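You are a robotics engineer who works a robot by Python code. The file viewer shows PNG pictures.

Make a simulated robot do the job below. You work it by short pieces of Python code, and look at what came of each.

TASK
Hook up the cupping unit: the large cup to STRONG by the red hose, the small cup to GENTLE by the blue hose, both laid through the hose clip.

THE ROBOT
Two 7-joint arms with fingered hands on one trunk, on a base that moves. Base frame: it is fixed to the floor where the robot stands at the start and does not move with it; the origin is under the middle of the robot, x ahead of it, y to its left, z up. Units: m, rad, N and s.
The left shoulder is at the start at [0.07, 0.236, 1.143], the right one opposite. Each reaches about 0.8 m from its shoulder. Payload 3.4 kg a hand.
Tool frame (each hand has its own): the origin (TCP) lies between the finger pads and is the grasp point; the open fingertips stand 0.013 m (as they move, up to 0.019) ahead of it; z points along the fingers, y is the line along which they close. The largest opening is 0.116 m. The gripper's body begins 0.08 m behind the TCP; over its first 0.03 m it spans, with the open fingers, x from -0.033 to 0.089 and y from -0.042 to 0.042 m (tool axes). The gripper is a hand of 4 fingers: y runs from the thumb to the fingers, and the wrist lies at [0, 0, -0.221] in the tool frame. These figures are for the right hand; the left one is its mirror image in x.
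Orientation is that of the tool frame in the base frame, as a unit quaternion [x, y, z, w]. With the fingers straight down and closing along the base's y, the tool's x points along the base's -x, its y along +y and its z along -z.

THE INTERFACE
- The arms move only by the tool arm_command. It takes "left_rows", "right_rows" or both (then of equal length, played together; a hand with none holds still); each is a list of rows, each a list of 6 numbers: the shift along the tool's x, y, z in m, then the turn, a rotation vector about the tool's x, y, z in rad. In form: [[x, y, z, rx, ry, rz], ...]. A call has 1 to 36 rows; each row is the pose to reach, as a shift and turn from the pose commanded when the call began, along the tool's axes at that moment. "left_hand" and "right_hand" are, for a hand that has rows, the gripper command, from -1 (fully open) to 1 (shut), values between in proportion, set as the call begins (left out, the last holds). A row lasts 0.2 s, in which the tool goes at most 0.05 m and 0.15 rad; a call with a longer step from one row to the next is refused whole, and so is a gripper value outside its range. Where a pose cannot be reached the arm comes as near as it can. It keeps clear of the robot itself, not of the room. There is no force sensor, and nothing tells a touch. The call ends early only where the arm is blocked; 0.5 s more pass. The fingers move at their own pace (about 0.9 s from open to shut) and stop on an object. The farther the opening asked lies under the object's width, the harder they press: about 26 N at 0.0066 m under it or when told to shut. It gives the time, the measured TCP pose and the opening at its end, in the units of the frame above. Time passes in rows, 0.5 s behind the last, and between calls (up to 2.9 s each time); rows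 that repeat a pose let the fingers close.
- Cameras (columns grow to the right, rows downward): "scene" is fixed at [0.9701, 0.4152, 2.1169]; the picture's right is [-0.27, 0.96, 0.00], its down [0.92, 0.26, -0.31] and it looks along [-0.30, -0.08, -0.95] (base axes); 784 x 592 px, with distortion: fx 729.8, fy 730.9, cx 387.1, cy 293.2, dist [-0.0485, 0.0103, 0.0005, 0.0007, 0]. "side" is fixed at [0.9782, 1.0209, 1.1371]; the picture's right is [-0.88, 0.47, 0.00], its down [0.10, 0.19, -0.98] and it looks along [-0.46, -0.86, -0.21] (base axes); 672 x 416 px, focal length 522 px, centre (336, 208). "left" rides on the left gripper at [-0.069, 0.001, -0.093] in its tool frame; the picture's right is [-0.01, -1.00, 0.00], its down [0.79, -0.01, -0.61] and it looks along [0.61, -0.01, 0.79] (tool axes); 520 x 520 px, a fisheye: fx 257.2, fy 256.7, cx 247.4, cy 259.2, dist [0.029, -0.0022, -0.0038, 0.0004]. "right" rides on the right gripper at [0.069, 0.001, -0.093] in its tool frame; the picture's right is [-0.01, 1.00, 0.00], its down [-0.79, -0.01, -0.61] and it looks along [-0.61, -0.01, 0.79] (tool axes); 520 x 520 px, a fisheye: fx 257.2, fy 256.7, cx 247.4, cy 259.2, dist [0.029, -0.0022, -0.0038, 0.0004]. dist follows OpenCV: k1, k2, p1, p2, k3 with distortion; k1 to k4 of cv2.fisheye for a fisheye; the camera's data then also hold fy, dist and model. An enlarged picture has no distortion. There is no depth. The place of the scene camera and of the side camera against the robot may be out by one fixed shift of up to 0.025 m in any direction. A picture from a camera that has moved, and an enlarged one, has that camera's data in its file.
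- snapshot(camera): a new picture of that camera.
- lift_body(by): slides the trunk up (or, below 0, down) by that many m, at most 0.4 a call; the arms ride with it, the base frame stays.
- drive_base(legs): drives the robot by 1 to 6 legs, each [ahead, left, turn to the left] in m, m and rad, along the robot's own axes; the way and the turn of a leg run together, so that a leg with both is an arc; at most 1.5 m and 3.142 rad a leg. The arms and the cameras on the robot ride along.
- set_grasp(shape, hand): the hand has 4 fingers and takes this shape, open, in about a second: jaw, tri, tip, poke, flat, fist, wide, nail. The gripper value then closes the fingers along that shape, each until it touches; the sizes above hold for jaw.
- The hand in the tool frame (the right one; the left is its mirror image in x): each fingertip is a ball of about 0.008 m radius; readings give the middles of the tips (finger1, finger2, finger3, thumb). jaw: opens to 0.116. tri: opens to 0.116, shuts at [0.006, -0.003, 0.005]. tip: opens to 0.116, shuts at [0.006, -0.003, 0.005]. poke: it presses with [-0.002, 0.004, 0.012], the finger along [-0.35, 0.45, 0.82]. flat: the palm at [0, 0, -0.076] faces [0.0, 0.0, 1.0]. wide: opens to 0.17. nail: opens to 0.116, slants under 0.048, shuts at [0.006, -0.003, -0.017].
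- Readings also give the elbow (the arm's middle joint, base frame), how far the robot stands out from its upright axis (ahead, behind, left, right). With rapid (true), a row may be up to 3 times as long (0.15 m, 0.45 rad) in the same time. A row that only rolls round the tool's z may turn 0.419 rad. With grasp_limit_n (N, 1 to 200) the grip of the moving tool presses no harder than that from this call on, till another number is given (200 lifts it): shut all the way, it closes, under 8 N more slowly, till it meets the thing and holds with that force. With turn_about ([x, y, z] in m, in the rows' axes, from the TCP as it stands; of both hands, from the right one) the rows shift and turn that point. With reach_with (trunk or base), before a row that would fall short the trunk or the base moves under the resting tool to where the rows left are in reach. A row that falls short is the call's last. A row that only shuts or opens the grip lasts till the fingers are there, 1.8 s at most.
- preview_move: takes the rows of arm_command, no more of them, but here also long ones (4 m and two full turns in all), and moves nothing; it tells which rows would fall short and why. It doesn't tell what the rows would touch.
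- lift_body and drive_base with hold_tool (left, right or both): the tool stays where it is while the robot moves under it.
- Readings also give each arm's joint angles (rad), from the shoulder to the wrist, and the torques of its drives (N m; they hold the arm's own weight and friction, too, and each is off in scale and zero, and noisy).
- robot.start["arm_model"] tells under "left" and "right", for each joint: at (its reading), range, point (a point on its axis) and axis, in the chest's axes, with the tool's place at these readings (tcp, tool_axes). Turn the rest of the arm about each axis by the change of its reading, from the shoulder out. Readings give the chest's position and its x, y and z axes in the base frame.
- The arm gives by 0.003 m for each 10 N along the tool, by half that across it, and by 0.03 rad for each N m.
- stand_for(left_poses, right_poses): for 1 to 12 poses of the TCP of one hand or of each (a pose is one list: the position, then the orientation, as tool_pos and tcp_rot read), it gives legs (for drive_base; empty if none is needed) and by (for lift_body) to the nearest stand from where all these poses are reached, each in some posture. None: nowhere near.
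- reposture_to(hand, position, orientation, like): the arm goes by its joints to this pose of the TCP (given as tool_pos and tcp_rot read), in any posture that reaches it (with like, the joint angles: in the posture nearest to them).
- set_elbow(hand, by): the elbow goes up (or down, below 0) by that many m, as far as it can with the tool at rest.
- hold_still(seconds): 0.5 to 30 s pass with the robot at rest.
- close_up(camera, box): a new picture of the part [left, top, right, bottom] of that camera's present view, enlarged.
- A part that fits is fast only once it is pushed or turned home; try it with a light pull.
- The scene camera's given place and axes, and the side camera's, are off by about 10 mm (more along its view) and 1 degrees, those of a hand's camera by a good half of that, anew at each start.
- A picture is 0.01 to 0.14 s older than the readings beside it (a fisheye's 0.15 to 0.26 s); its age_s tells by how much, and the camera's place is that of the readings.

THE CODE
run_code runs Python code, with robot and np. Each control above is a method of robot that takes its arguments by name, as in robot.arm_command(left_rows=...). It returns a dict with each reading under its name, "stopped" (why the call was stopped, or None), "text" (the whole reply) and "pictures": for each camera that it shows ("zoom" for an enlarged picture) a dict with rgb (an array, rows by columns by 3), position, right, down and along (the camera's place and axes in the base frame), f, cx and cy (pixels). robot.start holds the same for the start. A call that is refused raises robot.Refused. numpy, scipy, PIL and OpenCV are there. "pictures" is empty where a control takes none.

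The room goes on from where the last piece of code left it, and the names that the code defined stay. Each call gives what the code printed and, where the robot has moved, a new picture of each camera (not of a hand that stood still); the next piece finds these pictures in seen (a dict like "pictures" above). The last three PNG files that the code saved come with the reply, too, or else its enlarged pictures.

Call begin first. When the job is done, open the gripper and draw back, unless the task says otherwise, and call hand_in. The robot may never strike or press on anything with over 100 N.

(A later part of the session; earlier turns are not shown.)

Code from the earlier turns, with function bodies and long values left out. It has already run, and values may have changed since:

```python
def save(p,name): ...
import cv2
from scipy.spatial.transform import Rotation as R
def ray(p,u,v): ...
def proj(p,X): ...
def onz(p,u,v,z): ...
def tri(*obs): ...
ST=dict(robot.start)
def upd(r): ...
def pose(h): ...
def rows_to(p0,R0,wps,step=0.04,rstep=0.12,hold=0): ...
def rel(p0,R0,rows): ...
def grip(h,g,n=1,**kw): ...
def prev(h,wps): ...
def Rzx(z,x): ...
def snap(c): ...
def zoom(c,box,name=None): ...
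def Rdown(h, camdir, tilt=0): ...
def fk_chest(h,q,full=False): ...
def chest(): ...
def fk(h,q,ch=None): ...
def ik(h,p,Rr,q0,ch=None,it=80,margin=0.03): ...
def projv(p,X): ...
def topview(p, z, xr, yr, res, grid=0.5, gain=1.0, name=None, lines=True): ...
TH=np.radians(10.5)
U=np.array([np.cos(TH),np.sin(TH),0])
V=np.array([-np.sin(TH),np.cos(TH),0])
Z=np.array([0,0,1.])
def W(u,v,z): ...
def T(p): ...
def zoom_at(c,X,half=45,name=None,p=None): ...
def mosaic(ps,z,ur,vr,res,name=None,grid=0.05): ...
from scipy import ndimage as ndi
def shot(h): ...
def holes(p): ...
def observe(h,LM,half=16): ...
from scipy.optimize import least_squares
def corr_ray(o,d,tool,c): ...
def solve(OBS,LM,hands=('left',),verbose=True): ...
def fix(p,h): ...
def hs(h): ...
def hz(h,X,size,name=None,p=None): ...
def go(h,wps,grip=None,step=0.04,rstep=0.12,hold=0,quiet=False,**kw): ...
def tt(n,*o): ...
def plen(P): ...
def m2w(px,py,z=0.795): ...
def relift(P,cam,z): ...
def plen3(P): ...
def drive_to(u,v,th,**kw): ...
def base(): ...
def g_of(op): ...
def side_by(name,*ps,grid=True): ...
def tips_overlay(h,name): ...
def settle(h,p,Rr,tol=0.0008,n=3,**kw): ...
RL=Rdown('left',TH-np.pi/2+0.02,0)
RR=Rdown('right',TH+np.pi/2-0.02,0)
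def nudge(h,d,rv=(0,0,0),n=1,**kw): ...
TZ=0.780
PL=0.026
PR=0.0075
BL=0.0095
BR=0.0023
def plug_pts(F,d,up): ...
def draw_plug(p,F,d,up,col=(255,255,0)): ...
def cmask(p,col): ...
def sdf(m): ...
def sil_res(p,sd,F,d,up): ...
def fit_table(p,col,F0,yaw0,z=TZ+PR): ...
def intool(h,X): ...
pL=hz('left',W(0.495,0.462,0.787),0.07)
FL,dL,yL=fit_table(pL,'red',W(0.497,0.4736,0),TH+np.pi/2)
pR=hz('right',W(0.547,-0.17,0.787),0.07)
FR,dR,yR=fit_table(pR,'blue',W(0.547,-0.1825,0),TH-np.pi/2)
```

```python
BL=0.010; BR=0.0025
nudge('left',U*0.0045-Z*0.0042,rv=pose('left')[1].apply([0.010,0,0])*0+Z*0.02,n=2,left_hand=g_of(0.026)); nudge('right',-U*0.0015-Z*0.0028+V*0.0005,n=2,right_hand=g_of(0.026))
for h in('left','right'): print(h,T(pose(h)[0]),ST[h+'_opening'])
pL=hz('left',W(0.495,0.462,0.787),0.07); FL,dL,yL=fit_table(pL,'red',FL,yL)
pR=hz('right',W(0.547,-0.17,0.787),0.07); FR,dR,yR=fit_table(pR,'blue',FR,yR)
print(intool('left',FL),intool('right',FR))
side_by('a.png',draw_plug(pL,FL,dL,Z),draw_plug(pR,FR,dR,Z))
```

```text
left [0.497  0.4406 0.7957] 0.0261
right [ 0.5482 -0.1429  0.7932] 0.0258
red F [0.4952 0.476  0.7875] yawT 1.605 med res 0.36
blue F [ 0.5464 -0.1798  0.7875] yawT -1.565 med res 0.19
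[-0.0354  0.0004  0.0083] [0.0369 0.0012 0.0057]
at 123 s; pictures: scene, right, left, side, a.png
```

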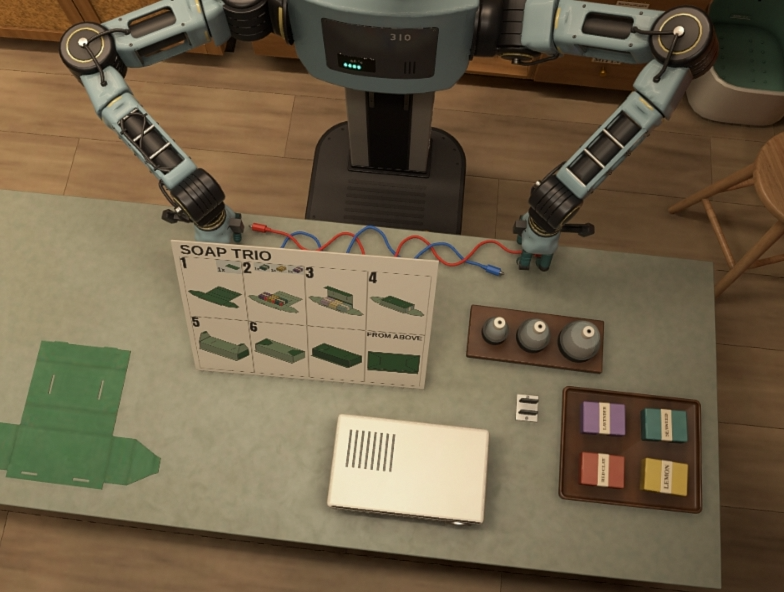

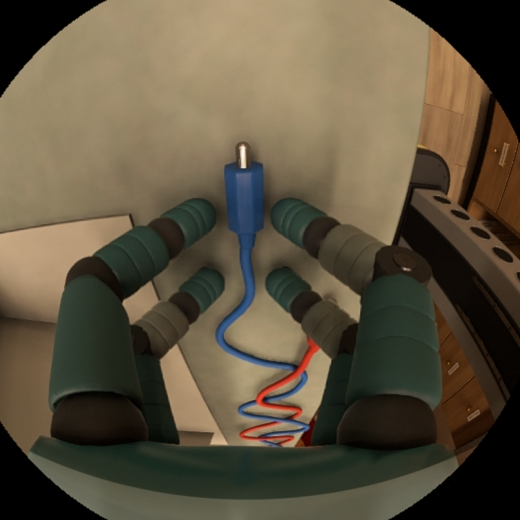

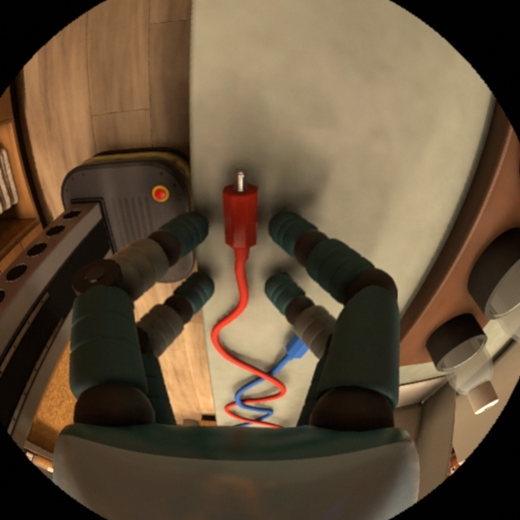

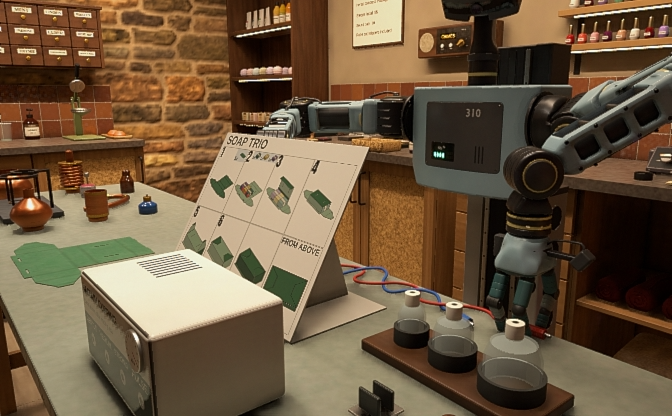

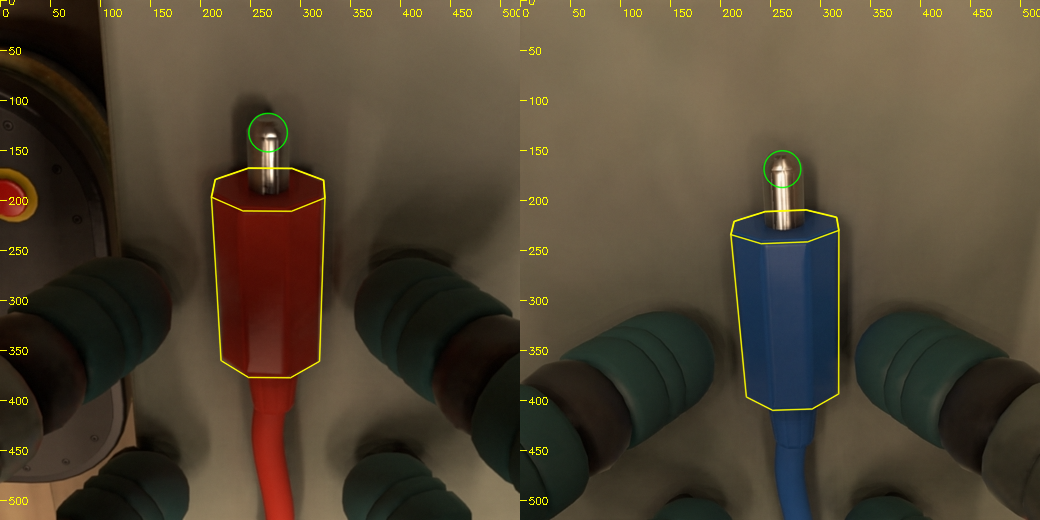

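```python
nudge('left',-Z*0.002+V*0.001); nudge('right',-V*0.0025-U*0.001+Z*0.0003)
for h in('left','right'): print(h,T(pose(h)[0]),ST[h+'_opening'])
r=upd(robot.arm_command(left_rows=[[0]*6]*5,right_rows=[[0]*6]*5,left_hand=1.0,right_hand=1.0))
for h in('left','right'): print(h,T(pose(h)[0]),ST[h+'_opening'],ST[h+'_fingertips'])
r=upd(robot.arm_command(left_rows=[[0,0,-0.005*i,0,0,0] for i in range(1,5)],right_rows=[[0,0,-0.005*i,0,0,0] for i in range(1,5)]))
for h in('left','right'): print(h,T(pose(h)[0]),ST[h+'_opening'],ST[h+'_fingertips'])
pL=hz('left',pose('left')[0]+V*0.012,0.08); pR=hz('right',pose('right')[0]-V*0.012,0.08)
side_by('a.png',pL,pR)
zs=zoom_at('side',pose('left')[0]+V*0.01,35,'b.png')
```

```text
left [0.4973 0.4409 0.7952] 0.0271
right [ 0.5464 -0.1487  0.7936] 0.0239
left [0.499  0.4411 0.7964] 0.0023 [[-0.0188, 0.0151, 0.0044], [0.0188, 0.0077, 0.0075], [0.0191, -0.0097, 0.0063], [-0.0179, -0.0132, 0.0055]]
right [ 0.5467 -0.1476  0.7964] 0.0051 [[0.0191, 0.0163, 0.0051], [-0.0191, 0.0088, 0.0078], [-0.0196, -0.0096, 0.0074], [0.019, -0.0125, 0.0048]]
left [0.4982 0.4411 0.8123] 0.003 [[-0.0197, 0.0138, 0.0049], [0.0193, 0.0056, 0.0056], [0.0195, -0.0092, 0.0065], [-0.0192, -0.0102, 0.0034]]
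right [ 0.5465 -0.1478  0.8129] 0.0031 [[0.0192, 0.0077, 0.0022], [-0.0186, 0.0071, 0.006], [-0.0188, -0.0075, 0.0067], [0.0196, -0.0061, 0.0007]]
at 129 s; pictures: scene, right, left, side, a.png, b.png
```

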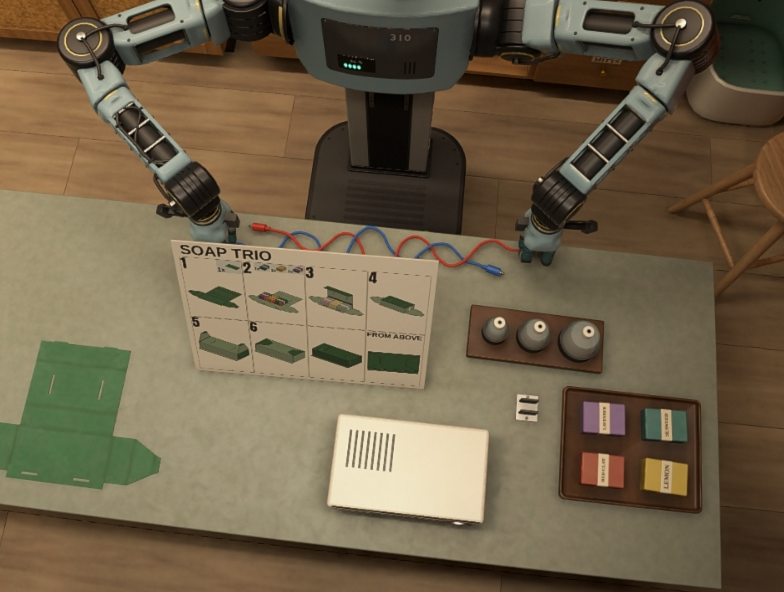

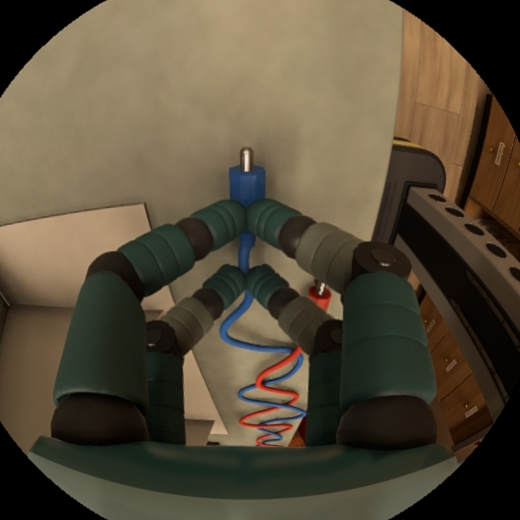

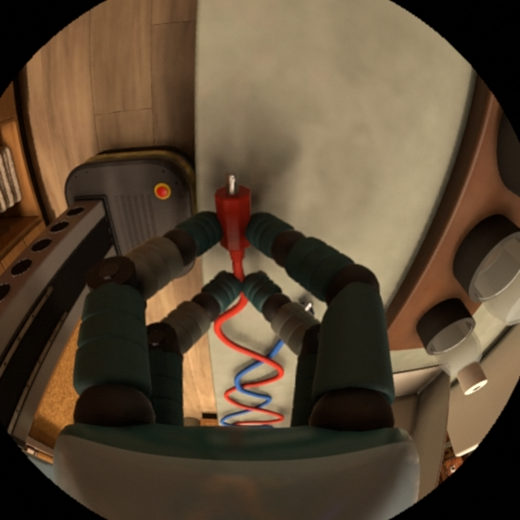

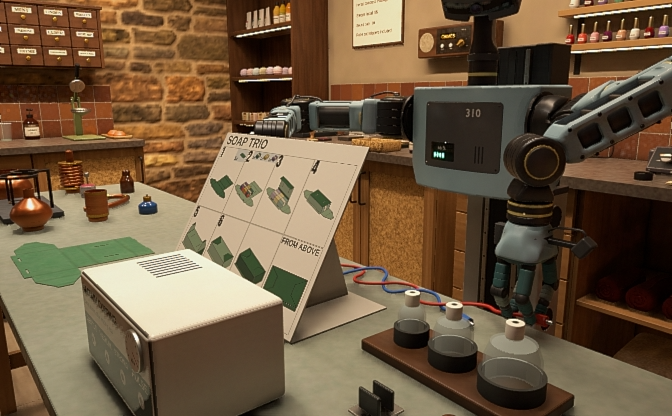

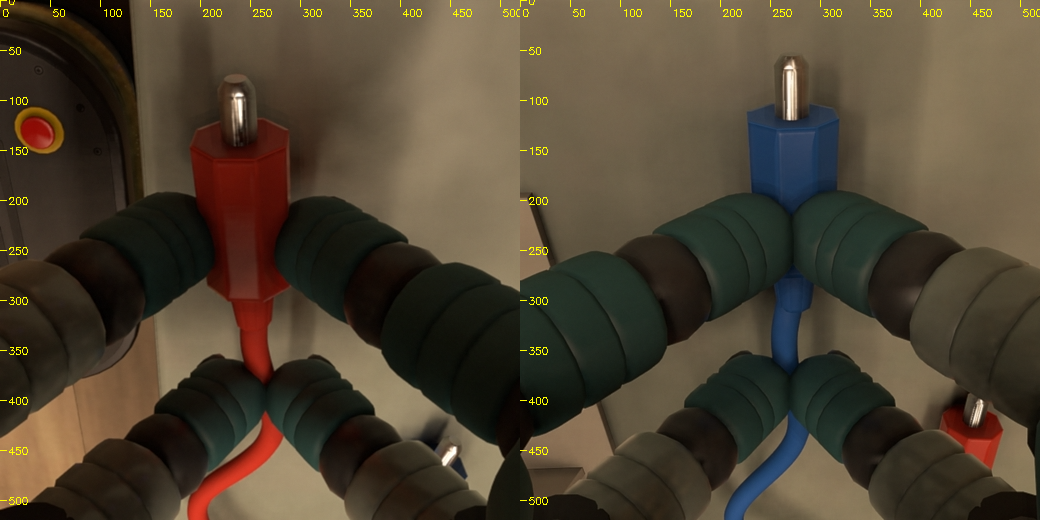

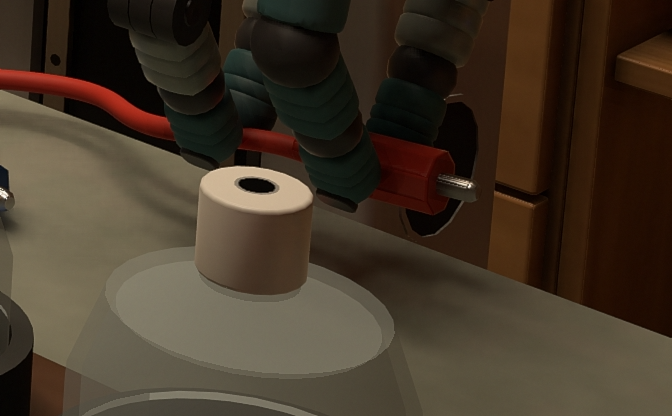

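```python
nudge('left',-Z*0.016,n=4); grip('left',g_of(0.03),3); nudge('left',Z*0.03,n=2)
grip('right',g_of(0.03),2); nudge('right',Z*0.02,n=2)
upd(robot.set_grasp(shape='nail',hand='right')); grip('right',g_of(0.027),5)
print(T(pose('right')[0]),ST['right_fingertips'])
pR=hz('right',W(0.547,-0.17,0.787),0.07); FR,dR,yR=fit_table(pR,'blue',FR,yR)
pL=hz('left',W(0.495,0.462,0.787),0.07); FL,dL,yL=fit_table(pL,'red',FL,yL)
side_by('a.png',draw_plug(pL,FL,dL,Z),draw_plug(pR,FR,dR,Z))
upd(robot.set_grasp(shape='nail',hand='left')); grip('left',g_of(0.027),5)
zs=zoom_at('side',pose('left')[0]+Z*0.03,50,'b.png')
```

```text
[ 0.5474 -0.1475  0.8345] [[0.0188, 0.0227, -0.0173], [-0.0194, 0.0211, -0.0174], [-0.0188, -0.0208, -0.0171], [0.0182, -0.0209, -0.0171]]
blue F [ 0.5494 -0.1848  0.7875] yawT -1.534 med res 0.29
red F [0.4967 0.4741 0.7875] yawT 1.63 med res 0.18
at 141 s; pictures: scene, right, left, side, a.png, b.png
```

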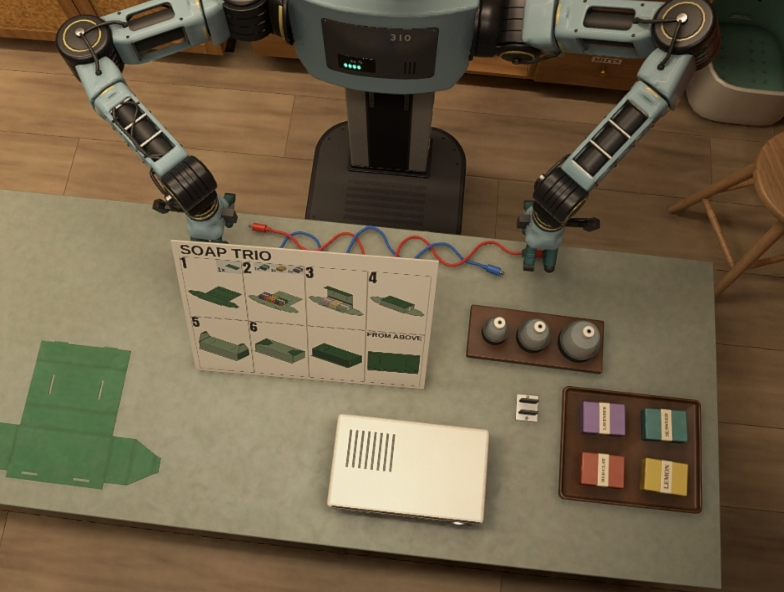

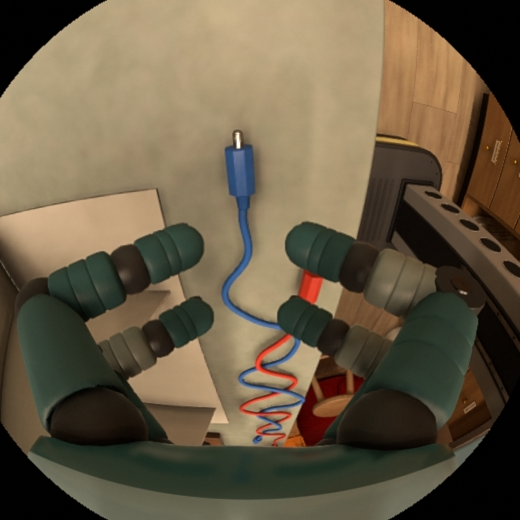

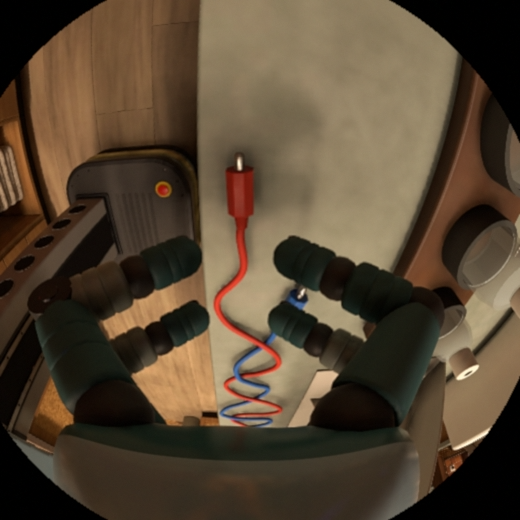

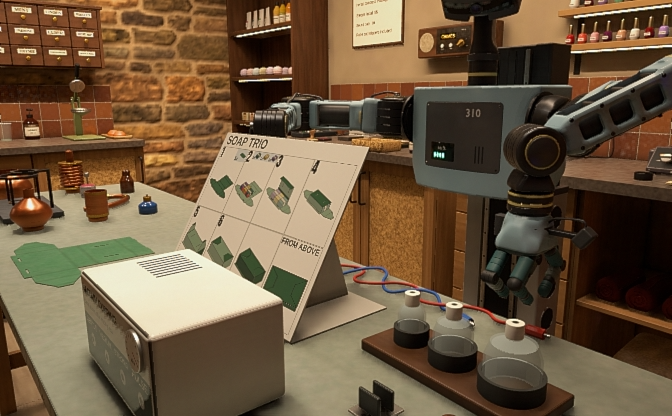

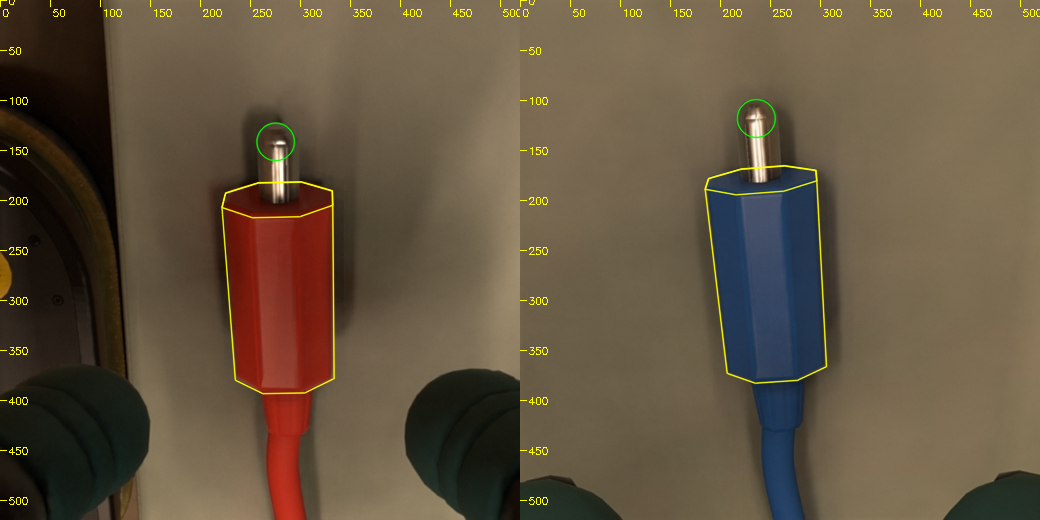

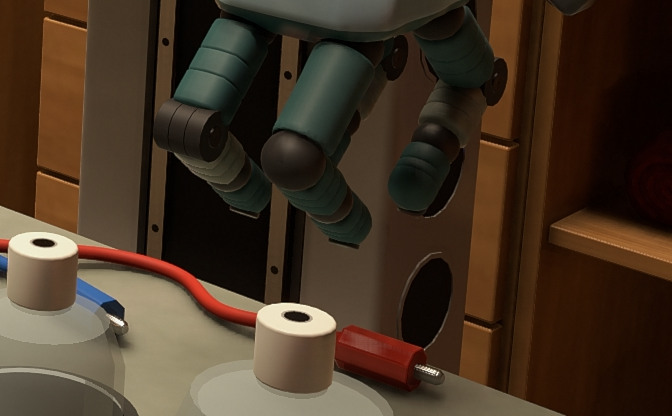

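```python
def grasp_pose(h,F,d,back=0.014,side='barb',z=0.79,tilt=0.0):
    # side: where the camera is
    yaw=np.arctan2(d[1],d[0]); Rr=Rdown(h,yaw+np.pi if side=='barb' else yaw,tilt)
    p=F-d*(back+0.019); p[2]=z; return p,Rr
p,Rr=grasp_pose('right',FR,dR,z=0.785)
go('right',[(p,Rr)],step=0.015,hold=1)
pR=hz('right',FR-dR*0.013,0.07); FR,dR,yR=fit_table(pR,'blue',FR,yR); print(intool('right',FR))
p,Rr=grasp_pose('right',FR,dR,z=0.777)
go('right',[(p,Rr)],step=0.004,hold=1)
for i in range(3):
    nudge('right',-Z*0.002); print(T(pose('right')[0]),ST['right_joint torques'],ST['right_opening'])
pR=hz('right',FR-dR*0.013,0.07); FR,dR,yR=fit_table(pR,'blue',FR,yR); print(intool('right',FR)); side_by('a.png',draw_plug(pR,FR,dR,Z))
```

```text
right at T [ 0.5468 -0.1515  0.7831] err [-1.4  0.3 -1.9] rot err 0.004 open 0.0272 q [1.538, 1.213, -1.724, 2.047, 1.471, -1.41, -2.334]
blue F [ 0.549  -0.1837  0.7875] yawT -1.539 med res 0.26
[ 0.0322 -0.001  -0.0043]
right at T [ 0.548  -0.1527  0.7768] err [ 0.1 -2.  -0.2] rot err 0.008 open 0.0272 q [1.525, 1.21, -1.728, 2.033, 1.471, -1.395, -2.334]
[ 0.5488 -0.1523  0.776 ] [9.31, 0.02, 6.04, -0.14, -0.05, 0.07, -0.05] 0.0272
[ 0.5492 -0.1521  0.7727] [9.3, -0.07, 6.01, -0.14, -0.03, 0.04, -0.08] 0.0272
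[ 0.548  -0.1518  0.7712] [8.92, -0.12, 5.85, -0.17, -0.08, 0.01, -0.05] 0.0272
blue F [ 0.5478 -0.1831  0.7875] yawT -1.544 med res 0.24
[ 0.0312  0.0011 -0.0165]
at 145 s; pictures: scene, right, side, a.png
```

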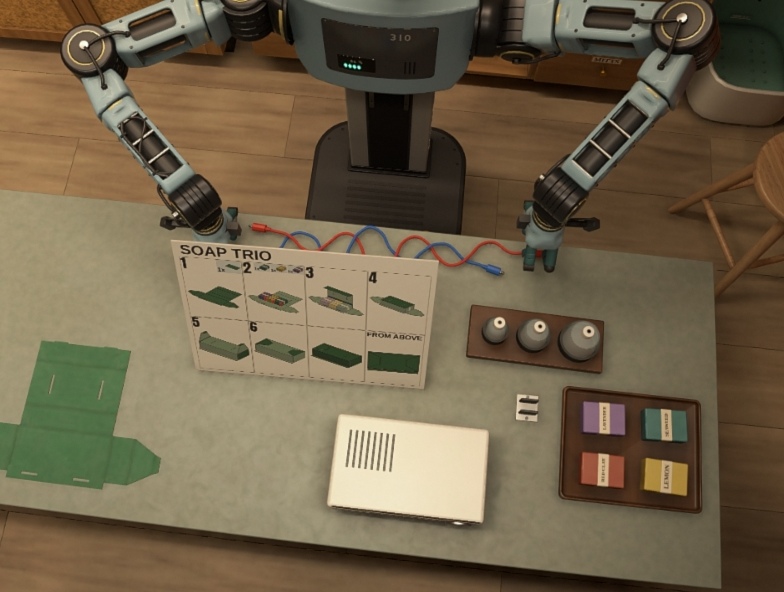

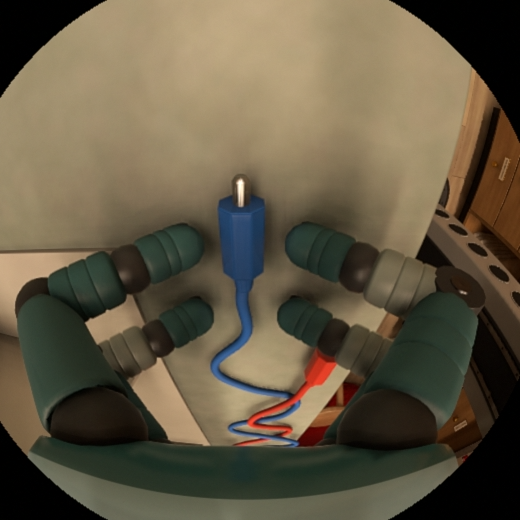

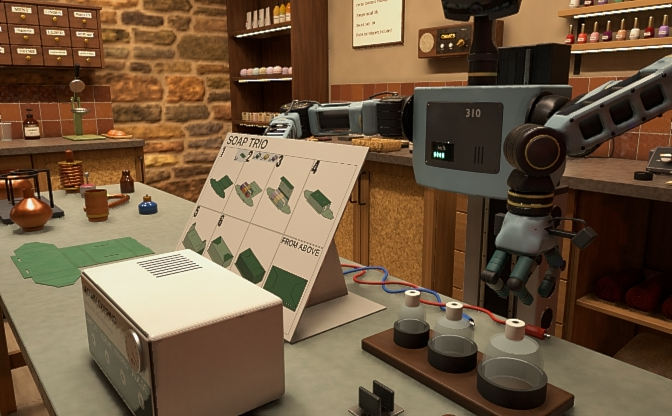

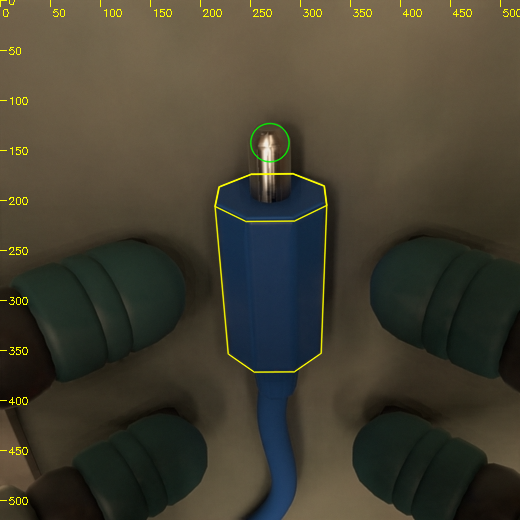

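```python
def hand(h): print(h,'T',T(pose(h)[0]),'open',ST[h+'_opening'],'tips',np.round(np.array(ST[h+'_fingertips'])*1000,1).tolist(),'tq',ST[h+'_joint torques'])
nudge('right',-Z*0.002+V*0.001); hand('right')
grip('right',1.0,5,grasp_limit_n=8); hand('right')
p1=hz('right',FR-dR*0.018,0.08)
nudge('right',Z*0.024,n=3); hand('right')
p2=hz('right',FR-dR*0.018+Z*0.02,0.08)
side_by('a.png',p1,p2)
```

```text
right T [ 0.5478 -0.1514  0.7709] open 0.0271 tips [[19.6, 21.3, -17.5], [-19.4, 21.1, -17.4], [-18.8, -20.8, -17.1], [19.0, -21.7, -18.2]] tq [8.27, -0.42, 5.16, 0.47, 0.18, 0.18, -0.07]
right T [ 0.5476 -0.1502  0.771 ] open 0.0097 tips [[18.9, 13.3, -19.0], [-19.4, 7.8, -18.1], [-19.0, -8.2, -17.5], [18.5, -12.9, -19.1]] tq [8.2, 0.1, 4.97, -0.1, -0.05, -0.02, -0.03]
right T [ 0.5459 -0.1515  0.795 ] open 0.0088 tips [[18.4, 13.2, -18.9], [-19.4, 7.8, -18.1], [-19.0, -8.2, -17.5], [18.5, -12.9, -19.1]] tq [10.1, -0.45, 6.39, -0.49, 0.09, -0.12, -0.13]
at 148 s; pictures: scene, right, side, a.png
```

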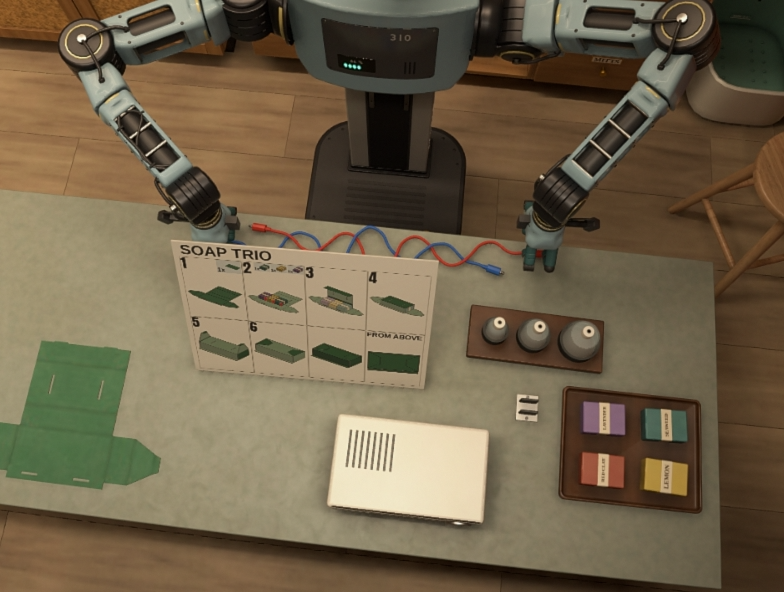

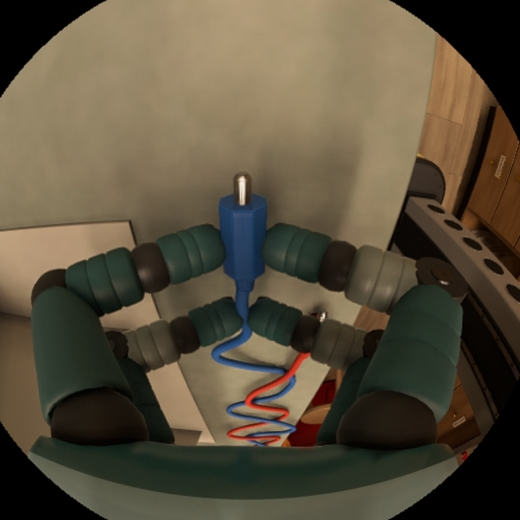

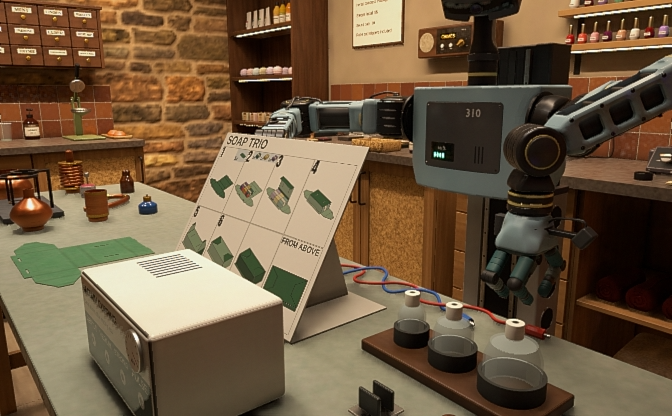

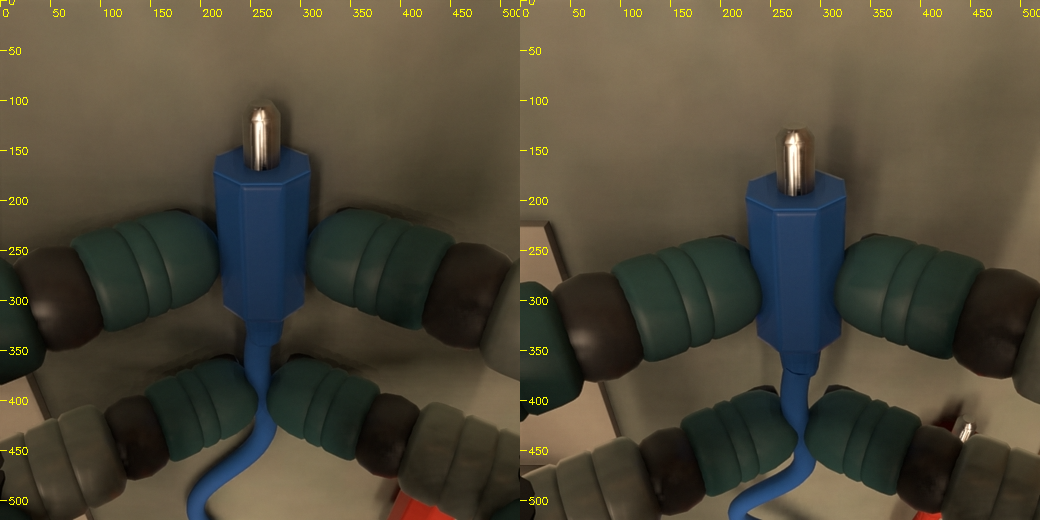

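```python
grip('right',1.0,3,grasp_limit_n=14); hand('right')
grip('left',g_of(0.023),3)
p,Rr=grasp_pose('left',FL,dL,z=0.787)
go('left',[(p,Rr)],step=0.015,hold=1)
pL=hz('left',FL-dL*0.013,0.07); FL,dL,yL=fit_table(pL,'red',FL,yL); print(intool('left',FL))
p,Rr=grasp_pose('left',FL,dL,z=0.778)
go('left',[(p+U*0.001,Rr)],step=0.004,hold=1)
for i in range(3):
    nudge('left',-Z*0.002); hand('left')
pL=hz('left',FL-dL*0.013,0.07); FL,dL,yL=fit_table(pL,'red',FL,yL); print(intool('left',FL))
side_by('a.png',draw_plug(pL,FL,dL,Z),hz('right',pose('right')[0]-V*0.015+Z*0.018,0.08))
zs=zoom_at('side',pose('left')[0]+Z*0.03,40,'b.png')
```

```text
right T [ 0.5461 -0.1515  0.7951] open 0.008 tips [[18.4, 13.2, -18.9], [-19.4, 7.8, -18.1], [-19.0, -8.2, -17.5], [18.5, -12.9, -19.1]] tq [9.44, -0.24, 6.19, -0.36, 0.03, -0.02, -0.08]
left at T [0.5005 0.4421 0.7855] err [ 1.8  0.9 -1.5] rot err 0.007 open 0.0223 q [-0.513, 2.087, 0.157, 2.199, -1.412, 0.991, 0.819]
red F [0.497  0.4746 0.7875] yawT 1.629 med res 0.18
[-0.0326  0.0014 -0.0019]
left at T [0.4998 0.4427 0.7787] err [-0.2  1.1  0.7] rot err 0.01 open 0.0223 q [-0.532, 2.082, 0.152, 2.199, -1.435, 0.965, 0.815]
left T [0.4991 0.4414 0.7775] open 0.0223 tips [[-19.3, 18.8, -17.0], [18.8, 18.4, -17.1], [18.7, -19.8, -18.3], [-18.5, -19.5, -16.6]] tq [10.49, 6.02, 4.74, -1.64, 0.12, -0.08, 0.02]
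left T [0.4973 0.4425 0.7753] open 0.0223 tips [[-19.3, 18.8, -17.0], [18.8, 18.4, -17.1], [18.7, -19.8, -18.3], [-18.5, -19.5, -16.6]] tq [10.49, 6.02, 4.65, -1.69, 0.11, -0.08, -0.01]
left T [0.4976 0.4414 0.7739] open 0.0223 tips [[-19.3, 18.8, -17.0], [18.8, 18.4, -17.1], [18.7, -19.8, -18.3], [-18.5, -19.5, -16.6]] tq [10.62, 5.61, 4.39, -1.98, 0.1, -0.08, 0.0]
red F [0.4991 0.4767 0.7875] yawT 1.586 med res 0.4
[-0.0351 -0.0036 -0.0138]
at 155 s; pictures: scene, left, side, a.png, b.png
```

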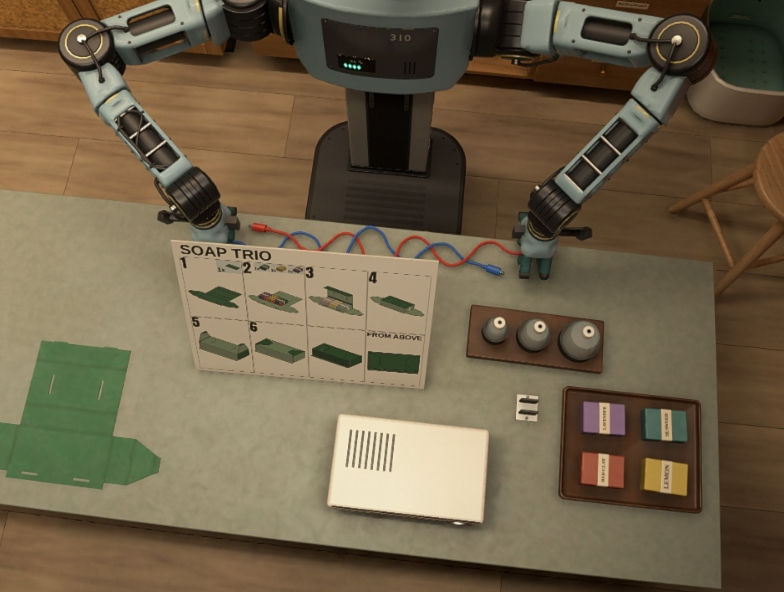

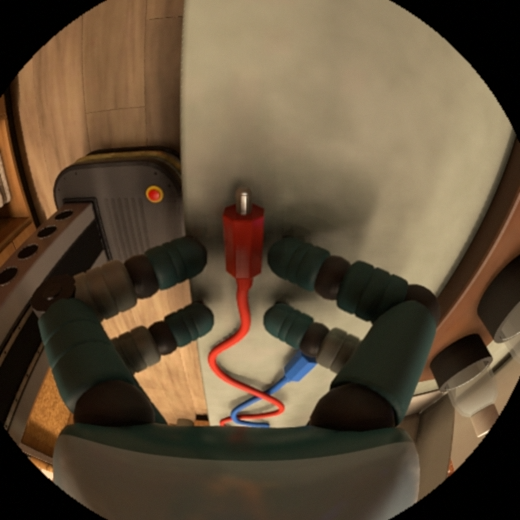

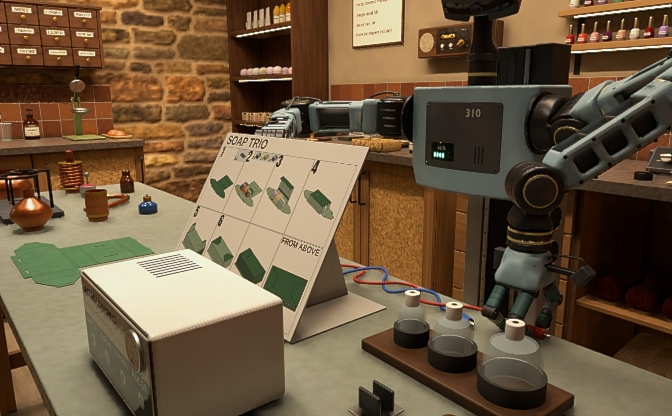

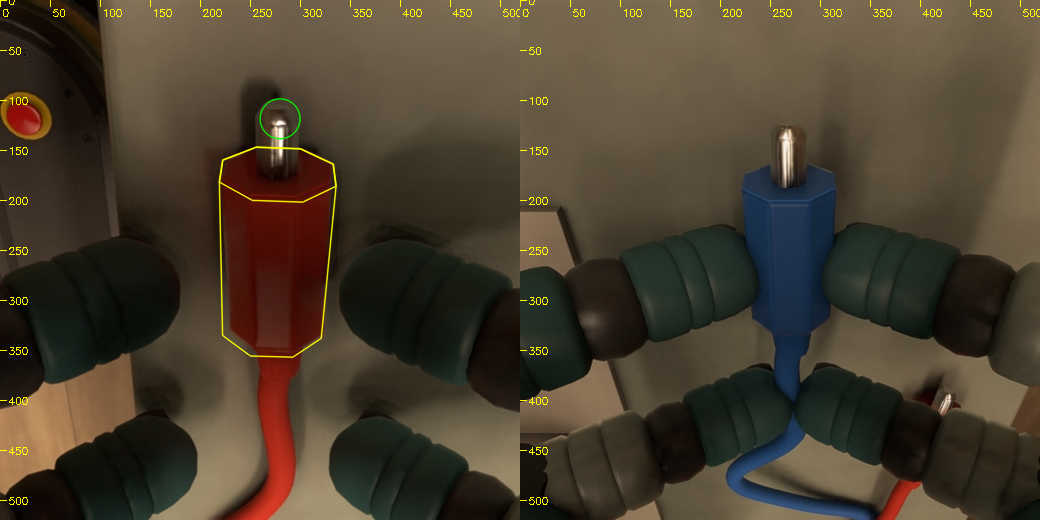

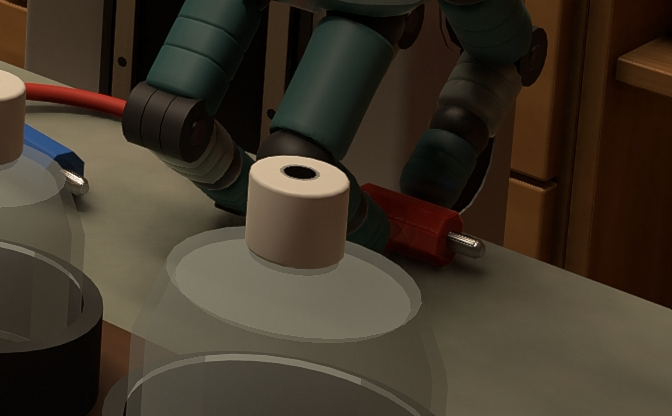

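```python
grip('right',1.0,1,grasp_limit_n=10)
nudge('left',-Z*0.002+U*0.0025+V*0.001); hand('left')
nudge('left',-Z*0.002); hand('left')
nudge('left',-Z*0.001); hand('left')
grip('left',1.0,5,grasp_limit_n=8); hand('left')
p1=hz('left',FL-dL*0.018,0.08)
nudge('left',Z*0.024,n=3); hand('left')
p2=hz('left',FL-dL*0.018+Z*0.02,0.08)
side_by('a.png',p1,p2)
zs=zoom_at('side',pose('left')[0]+Z*0.025,35,'b.png')
```

```text
left T [0.4987 0.4413 0.7716] open 0.0222 tips [[-19.3, 18.8, -17.0], [18.8, 18.4, -17.1], [18.7, -19.8, -18.3], [-18.5, -19.5, -16.6]] tq [10.26, 6.05, 4.19, -1.96, 0.14, -0.06, -0.07]
left T [0.4996 0.4418 0.771 ] open 0.0228 tips [[-19.3, 19.8, -17.8], [19.2, 19.0, -18.2], [18.7, -19.8, -18.3], [-17.5, -19.6, -18.6]] tq [8.46, 5.29, 3.66, -1.51, 0.24, -0.24, -0.03]
left T [0.4998 0.4416 0.7708] open 0.0232 tips [[-19.3, 19.8, -17.8], [19.2, 19.0, -18.2], [19.3, -19.6, -17.8], [-18.8, -18.9, -17.3]] tq [7.11, 4.9, 2.93, -1.78, 0.17, -0.46, -0.03]
left T [0.501  0.4409 0.7701] open 0.0093 tips [[-19.1, 13.4, -18.5], [18.8, 9.8, -17.9], [19.8, -7.7, -18.1], [-18.0, -12.8, -18.7]] tq [7.57, 5.0, 2.4, -1.4, 0.01, -0.02, 0.02]
left T [0.4977 0.4407 0.7921] open 0.0092 tips [[-19.1, 13.4, -18.5], [18.8, 9.8, -17.9], [19.8, -7.7, -18.1], [-18.0, -12.8, -18.7]] tq [11.54, 5.91, 4.95, -2.11, 0.17, 0.08, -0.04]
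at 163 s; pictures: scene, left, side, a.png, b.png
```

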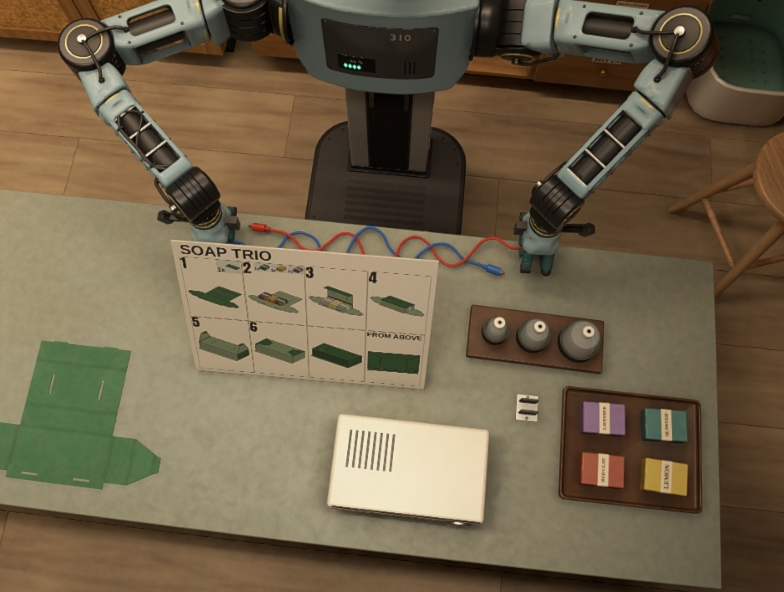

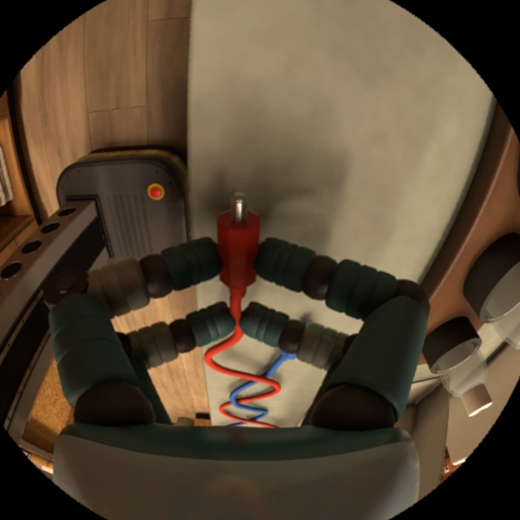

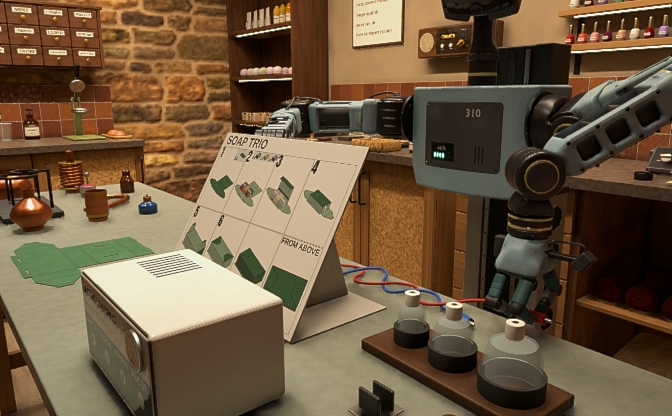

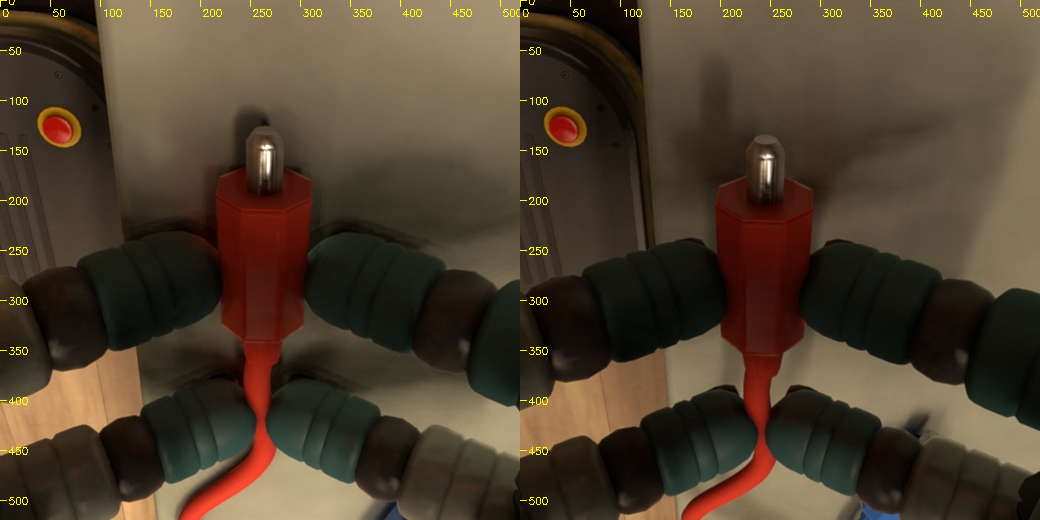

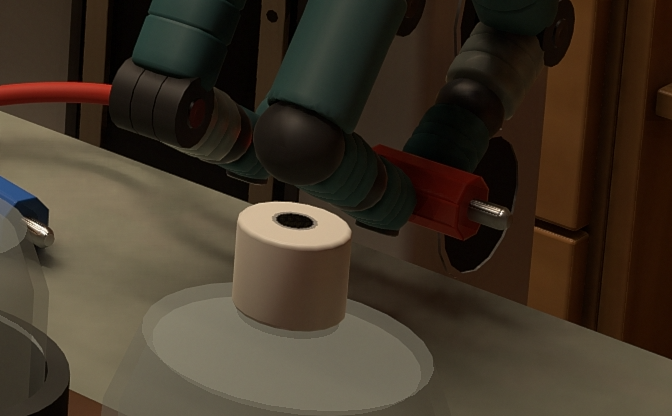

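```python
def go2(L,Rw,step=0.02,rstep=0.08,hold=0,**kw):
    n=1; P={}
    for h,(p,Rr) in(('left',L),('right',Rw)):
        p0,R0=pose(h); P[h]=(p0,R0,np.array(p),Rr); n=max(n,int(np.ceil(max(np.linalg.norm(p-p0)/step,(R0.inv()*Rr).magnitude()/rstep))))
    assert n+hold<=36,n
    a={}
    for h,(p0,R0,p,Rr) in P.items():
        rv=(R0.inv()*Rr).as_rotvec(); rows=[(p0+(p-p0)*i/n,R0*R.from_rotvec(rv*i/n)) for i in range(1,n+1)]; rows+=[rows[-1]]*hold
        a[h+'_rows']=rel(p0,R0,rows)
    r=upd(robot.arm_command(**a,**kw))
    for h in P: print(h,'T',T(pose(h)[0]),'err',np.round((T(pose(h)[0])-T(P[h][2]))*1000,1),'rot',round((pose(h)[1].inv()*P[h][3]).magnitude(),3),'open',ST[h+'_opening'],'q',ST[h+'_joint angles'])
    return r
RL=Rdown('left',TH-np.pi/2,0); RR=Rdown('right',TH+np.pi/2,0)
go2((W(0.535,0.50,0.79),RL),(W(0.55,-0.20,0.79),RR),step=0.01)
go2((W(0.54,0.60,0.79),RL),(W(0.55,-0.28,0.79),RR),step=0.01)
zoom('scene',[150,170,620,330],'a.png');
```

```text
left T [0.5361 0.5027 0.7918] err [1.1 2.7 1.8] rot 0.006 open 0.0092 q [-0.527, 2.033, 0.155, 1.977, -1.339, 1.051, 0.503]
right T [ 0.5525 -0.1995  0.7884] err [ 2.5  0.5 -1.6] rot 0.006 open 0.0081 q [1.573, 1.307, -1.742, 1.991, 1.499, -1.419, -2.449]
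left T [0.541  0.5978 0.7883] err [ 1.  -2.2 -1.7] rot 0.009 open 0.0092 q [-0.422, 1.895, 0.035, 1.735, -1.323, 1.134, 0.175]
right T [ 0.5491 -0.2811  0.7879] err [-0.9 -1.1 -2.1] rot 0.006 open 0.008 q [1.55, 1.452, -1.71, 1.874, 1.518, -1.419, -2.712]
at 171 s; pictures: scene, right, left, side, a.png
```

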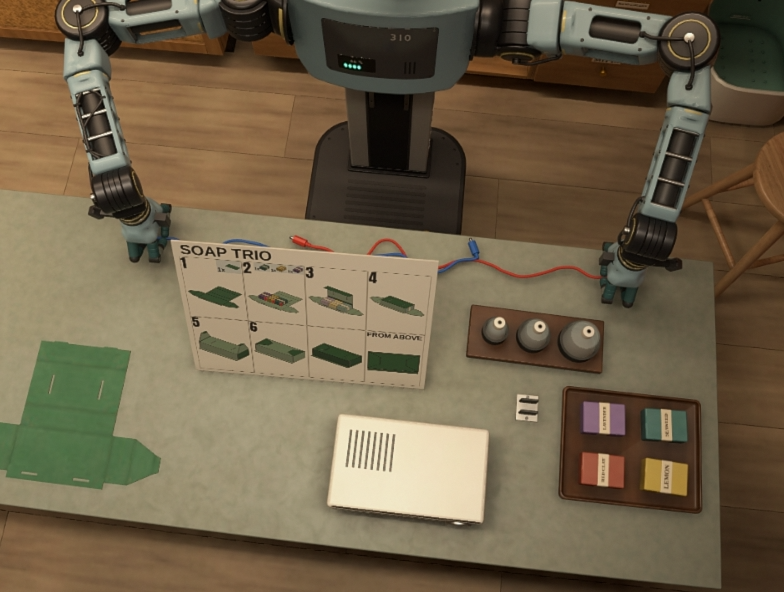

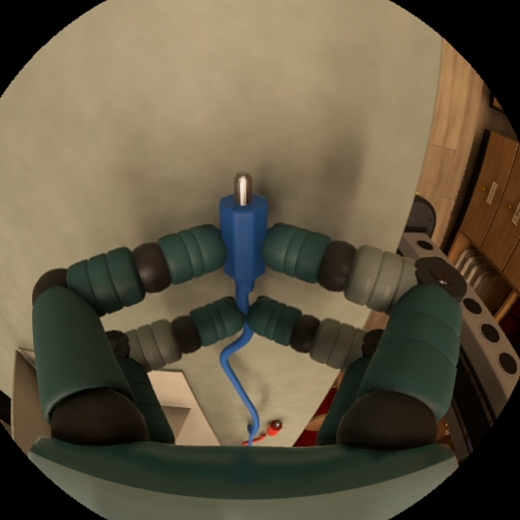

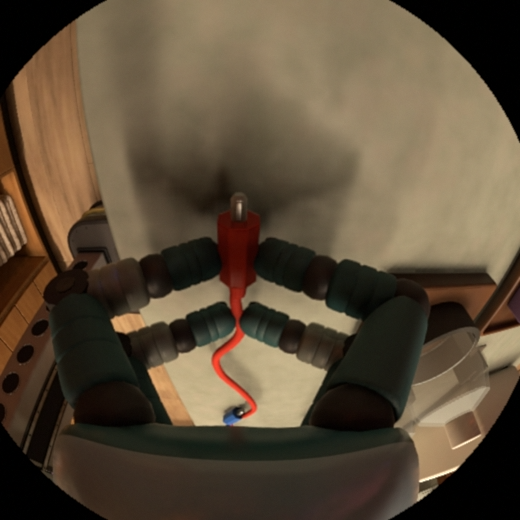

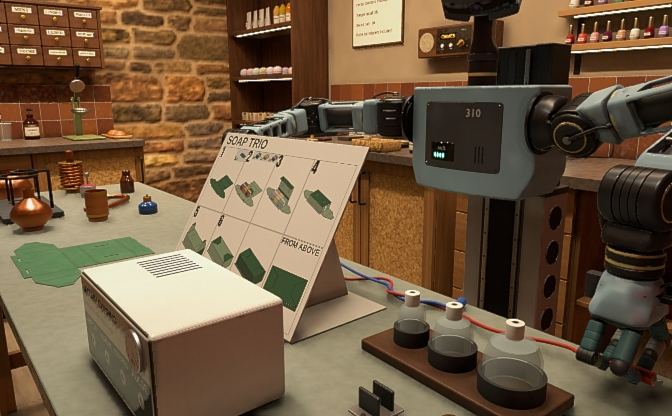

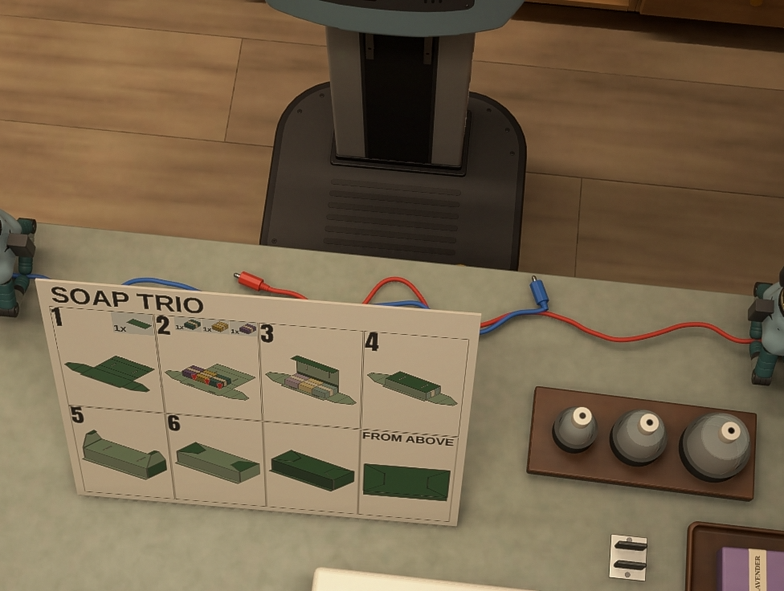

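```python
go2((W(0.55,0.66,0.80),RL),(W(0.565,-0.40,0.80),Rdown('right',TH+np.pi/2-0.35,0)),step=0.01)
zoom('scene',[150,170,620,330],'a.png'); zoom('side',[320,230,500,340],'b.png');
```

```text
left T [0.5508 0.6612 0.7981] err [ 0.8  1.2 -1.9] rot 0.01 open 0.0092 q [-0.492, 1.876, 0.094, 1.494, -1.241, 1.183, -0.054]
right T [ 0.5646 -0.3999  0.8024] err [-0.4  0.1  2.4] rot 0.003 open 0.008 q [1.529, 1.463, -1.644, 1.491, 1.576, -1.452, -2.763]
at 175 s; pictures: scene, right, left, side, a.png, b.png
```

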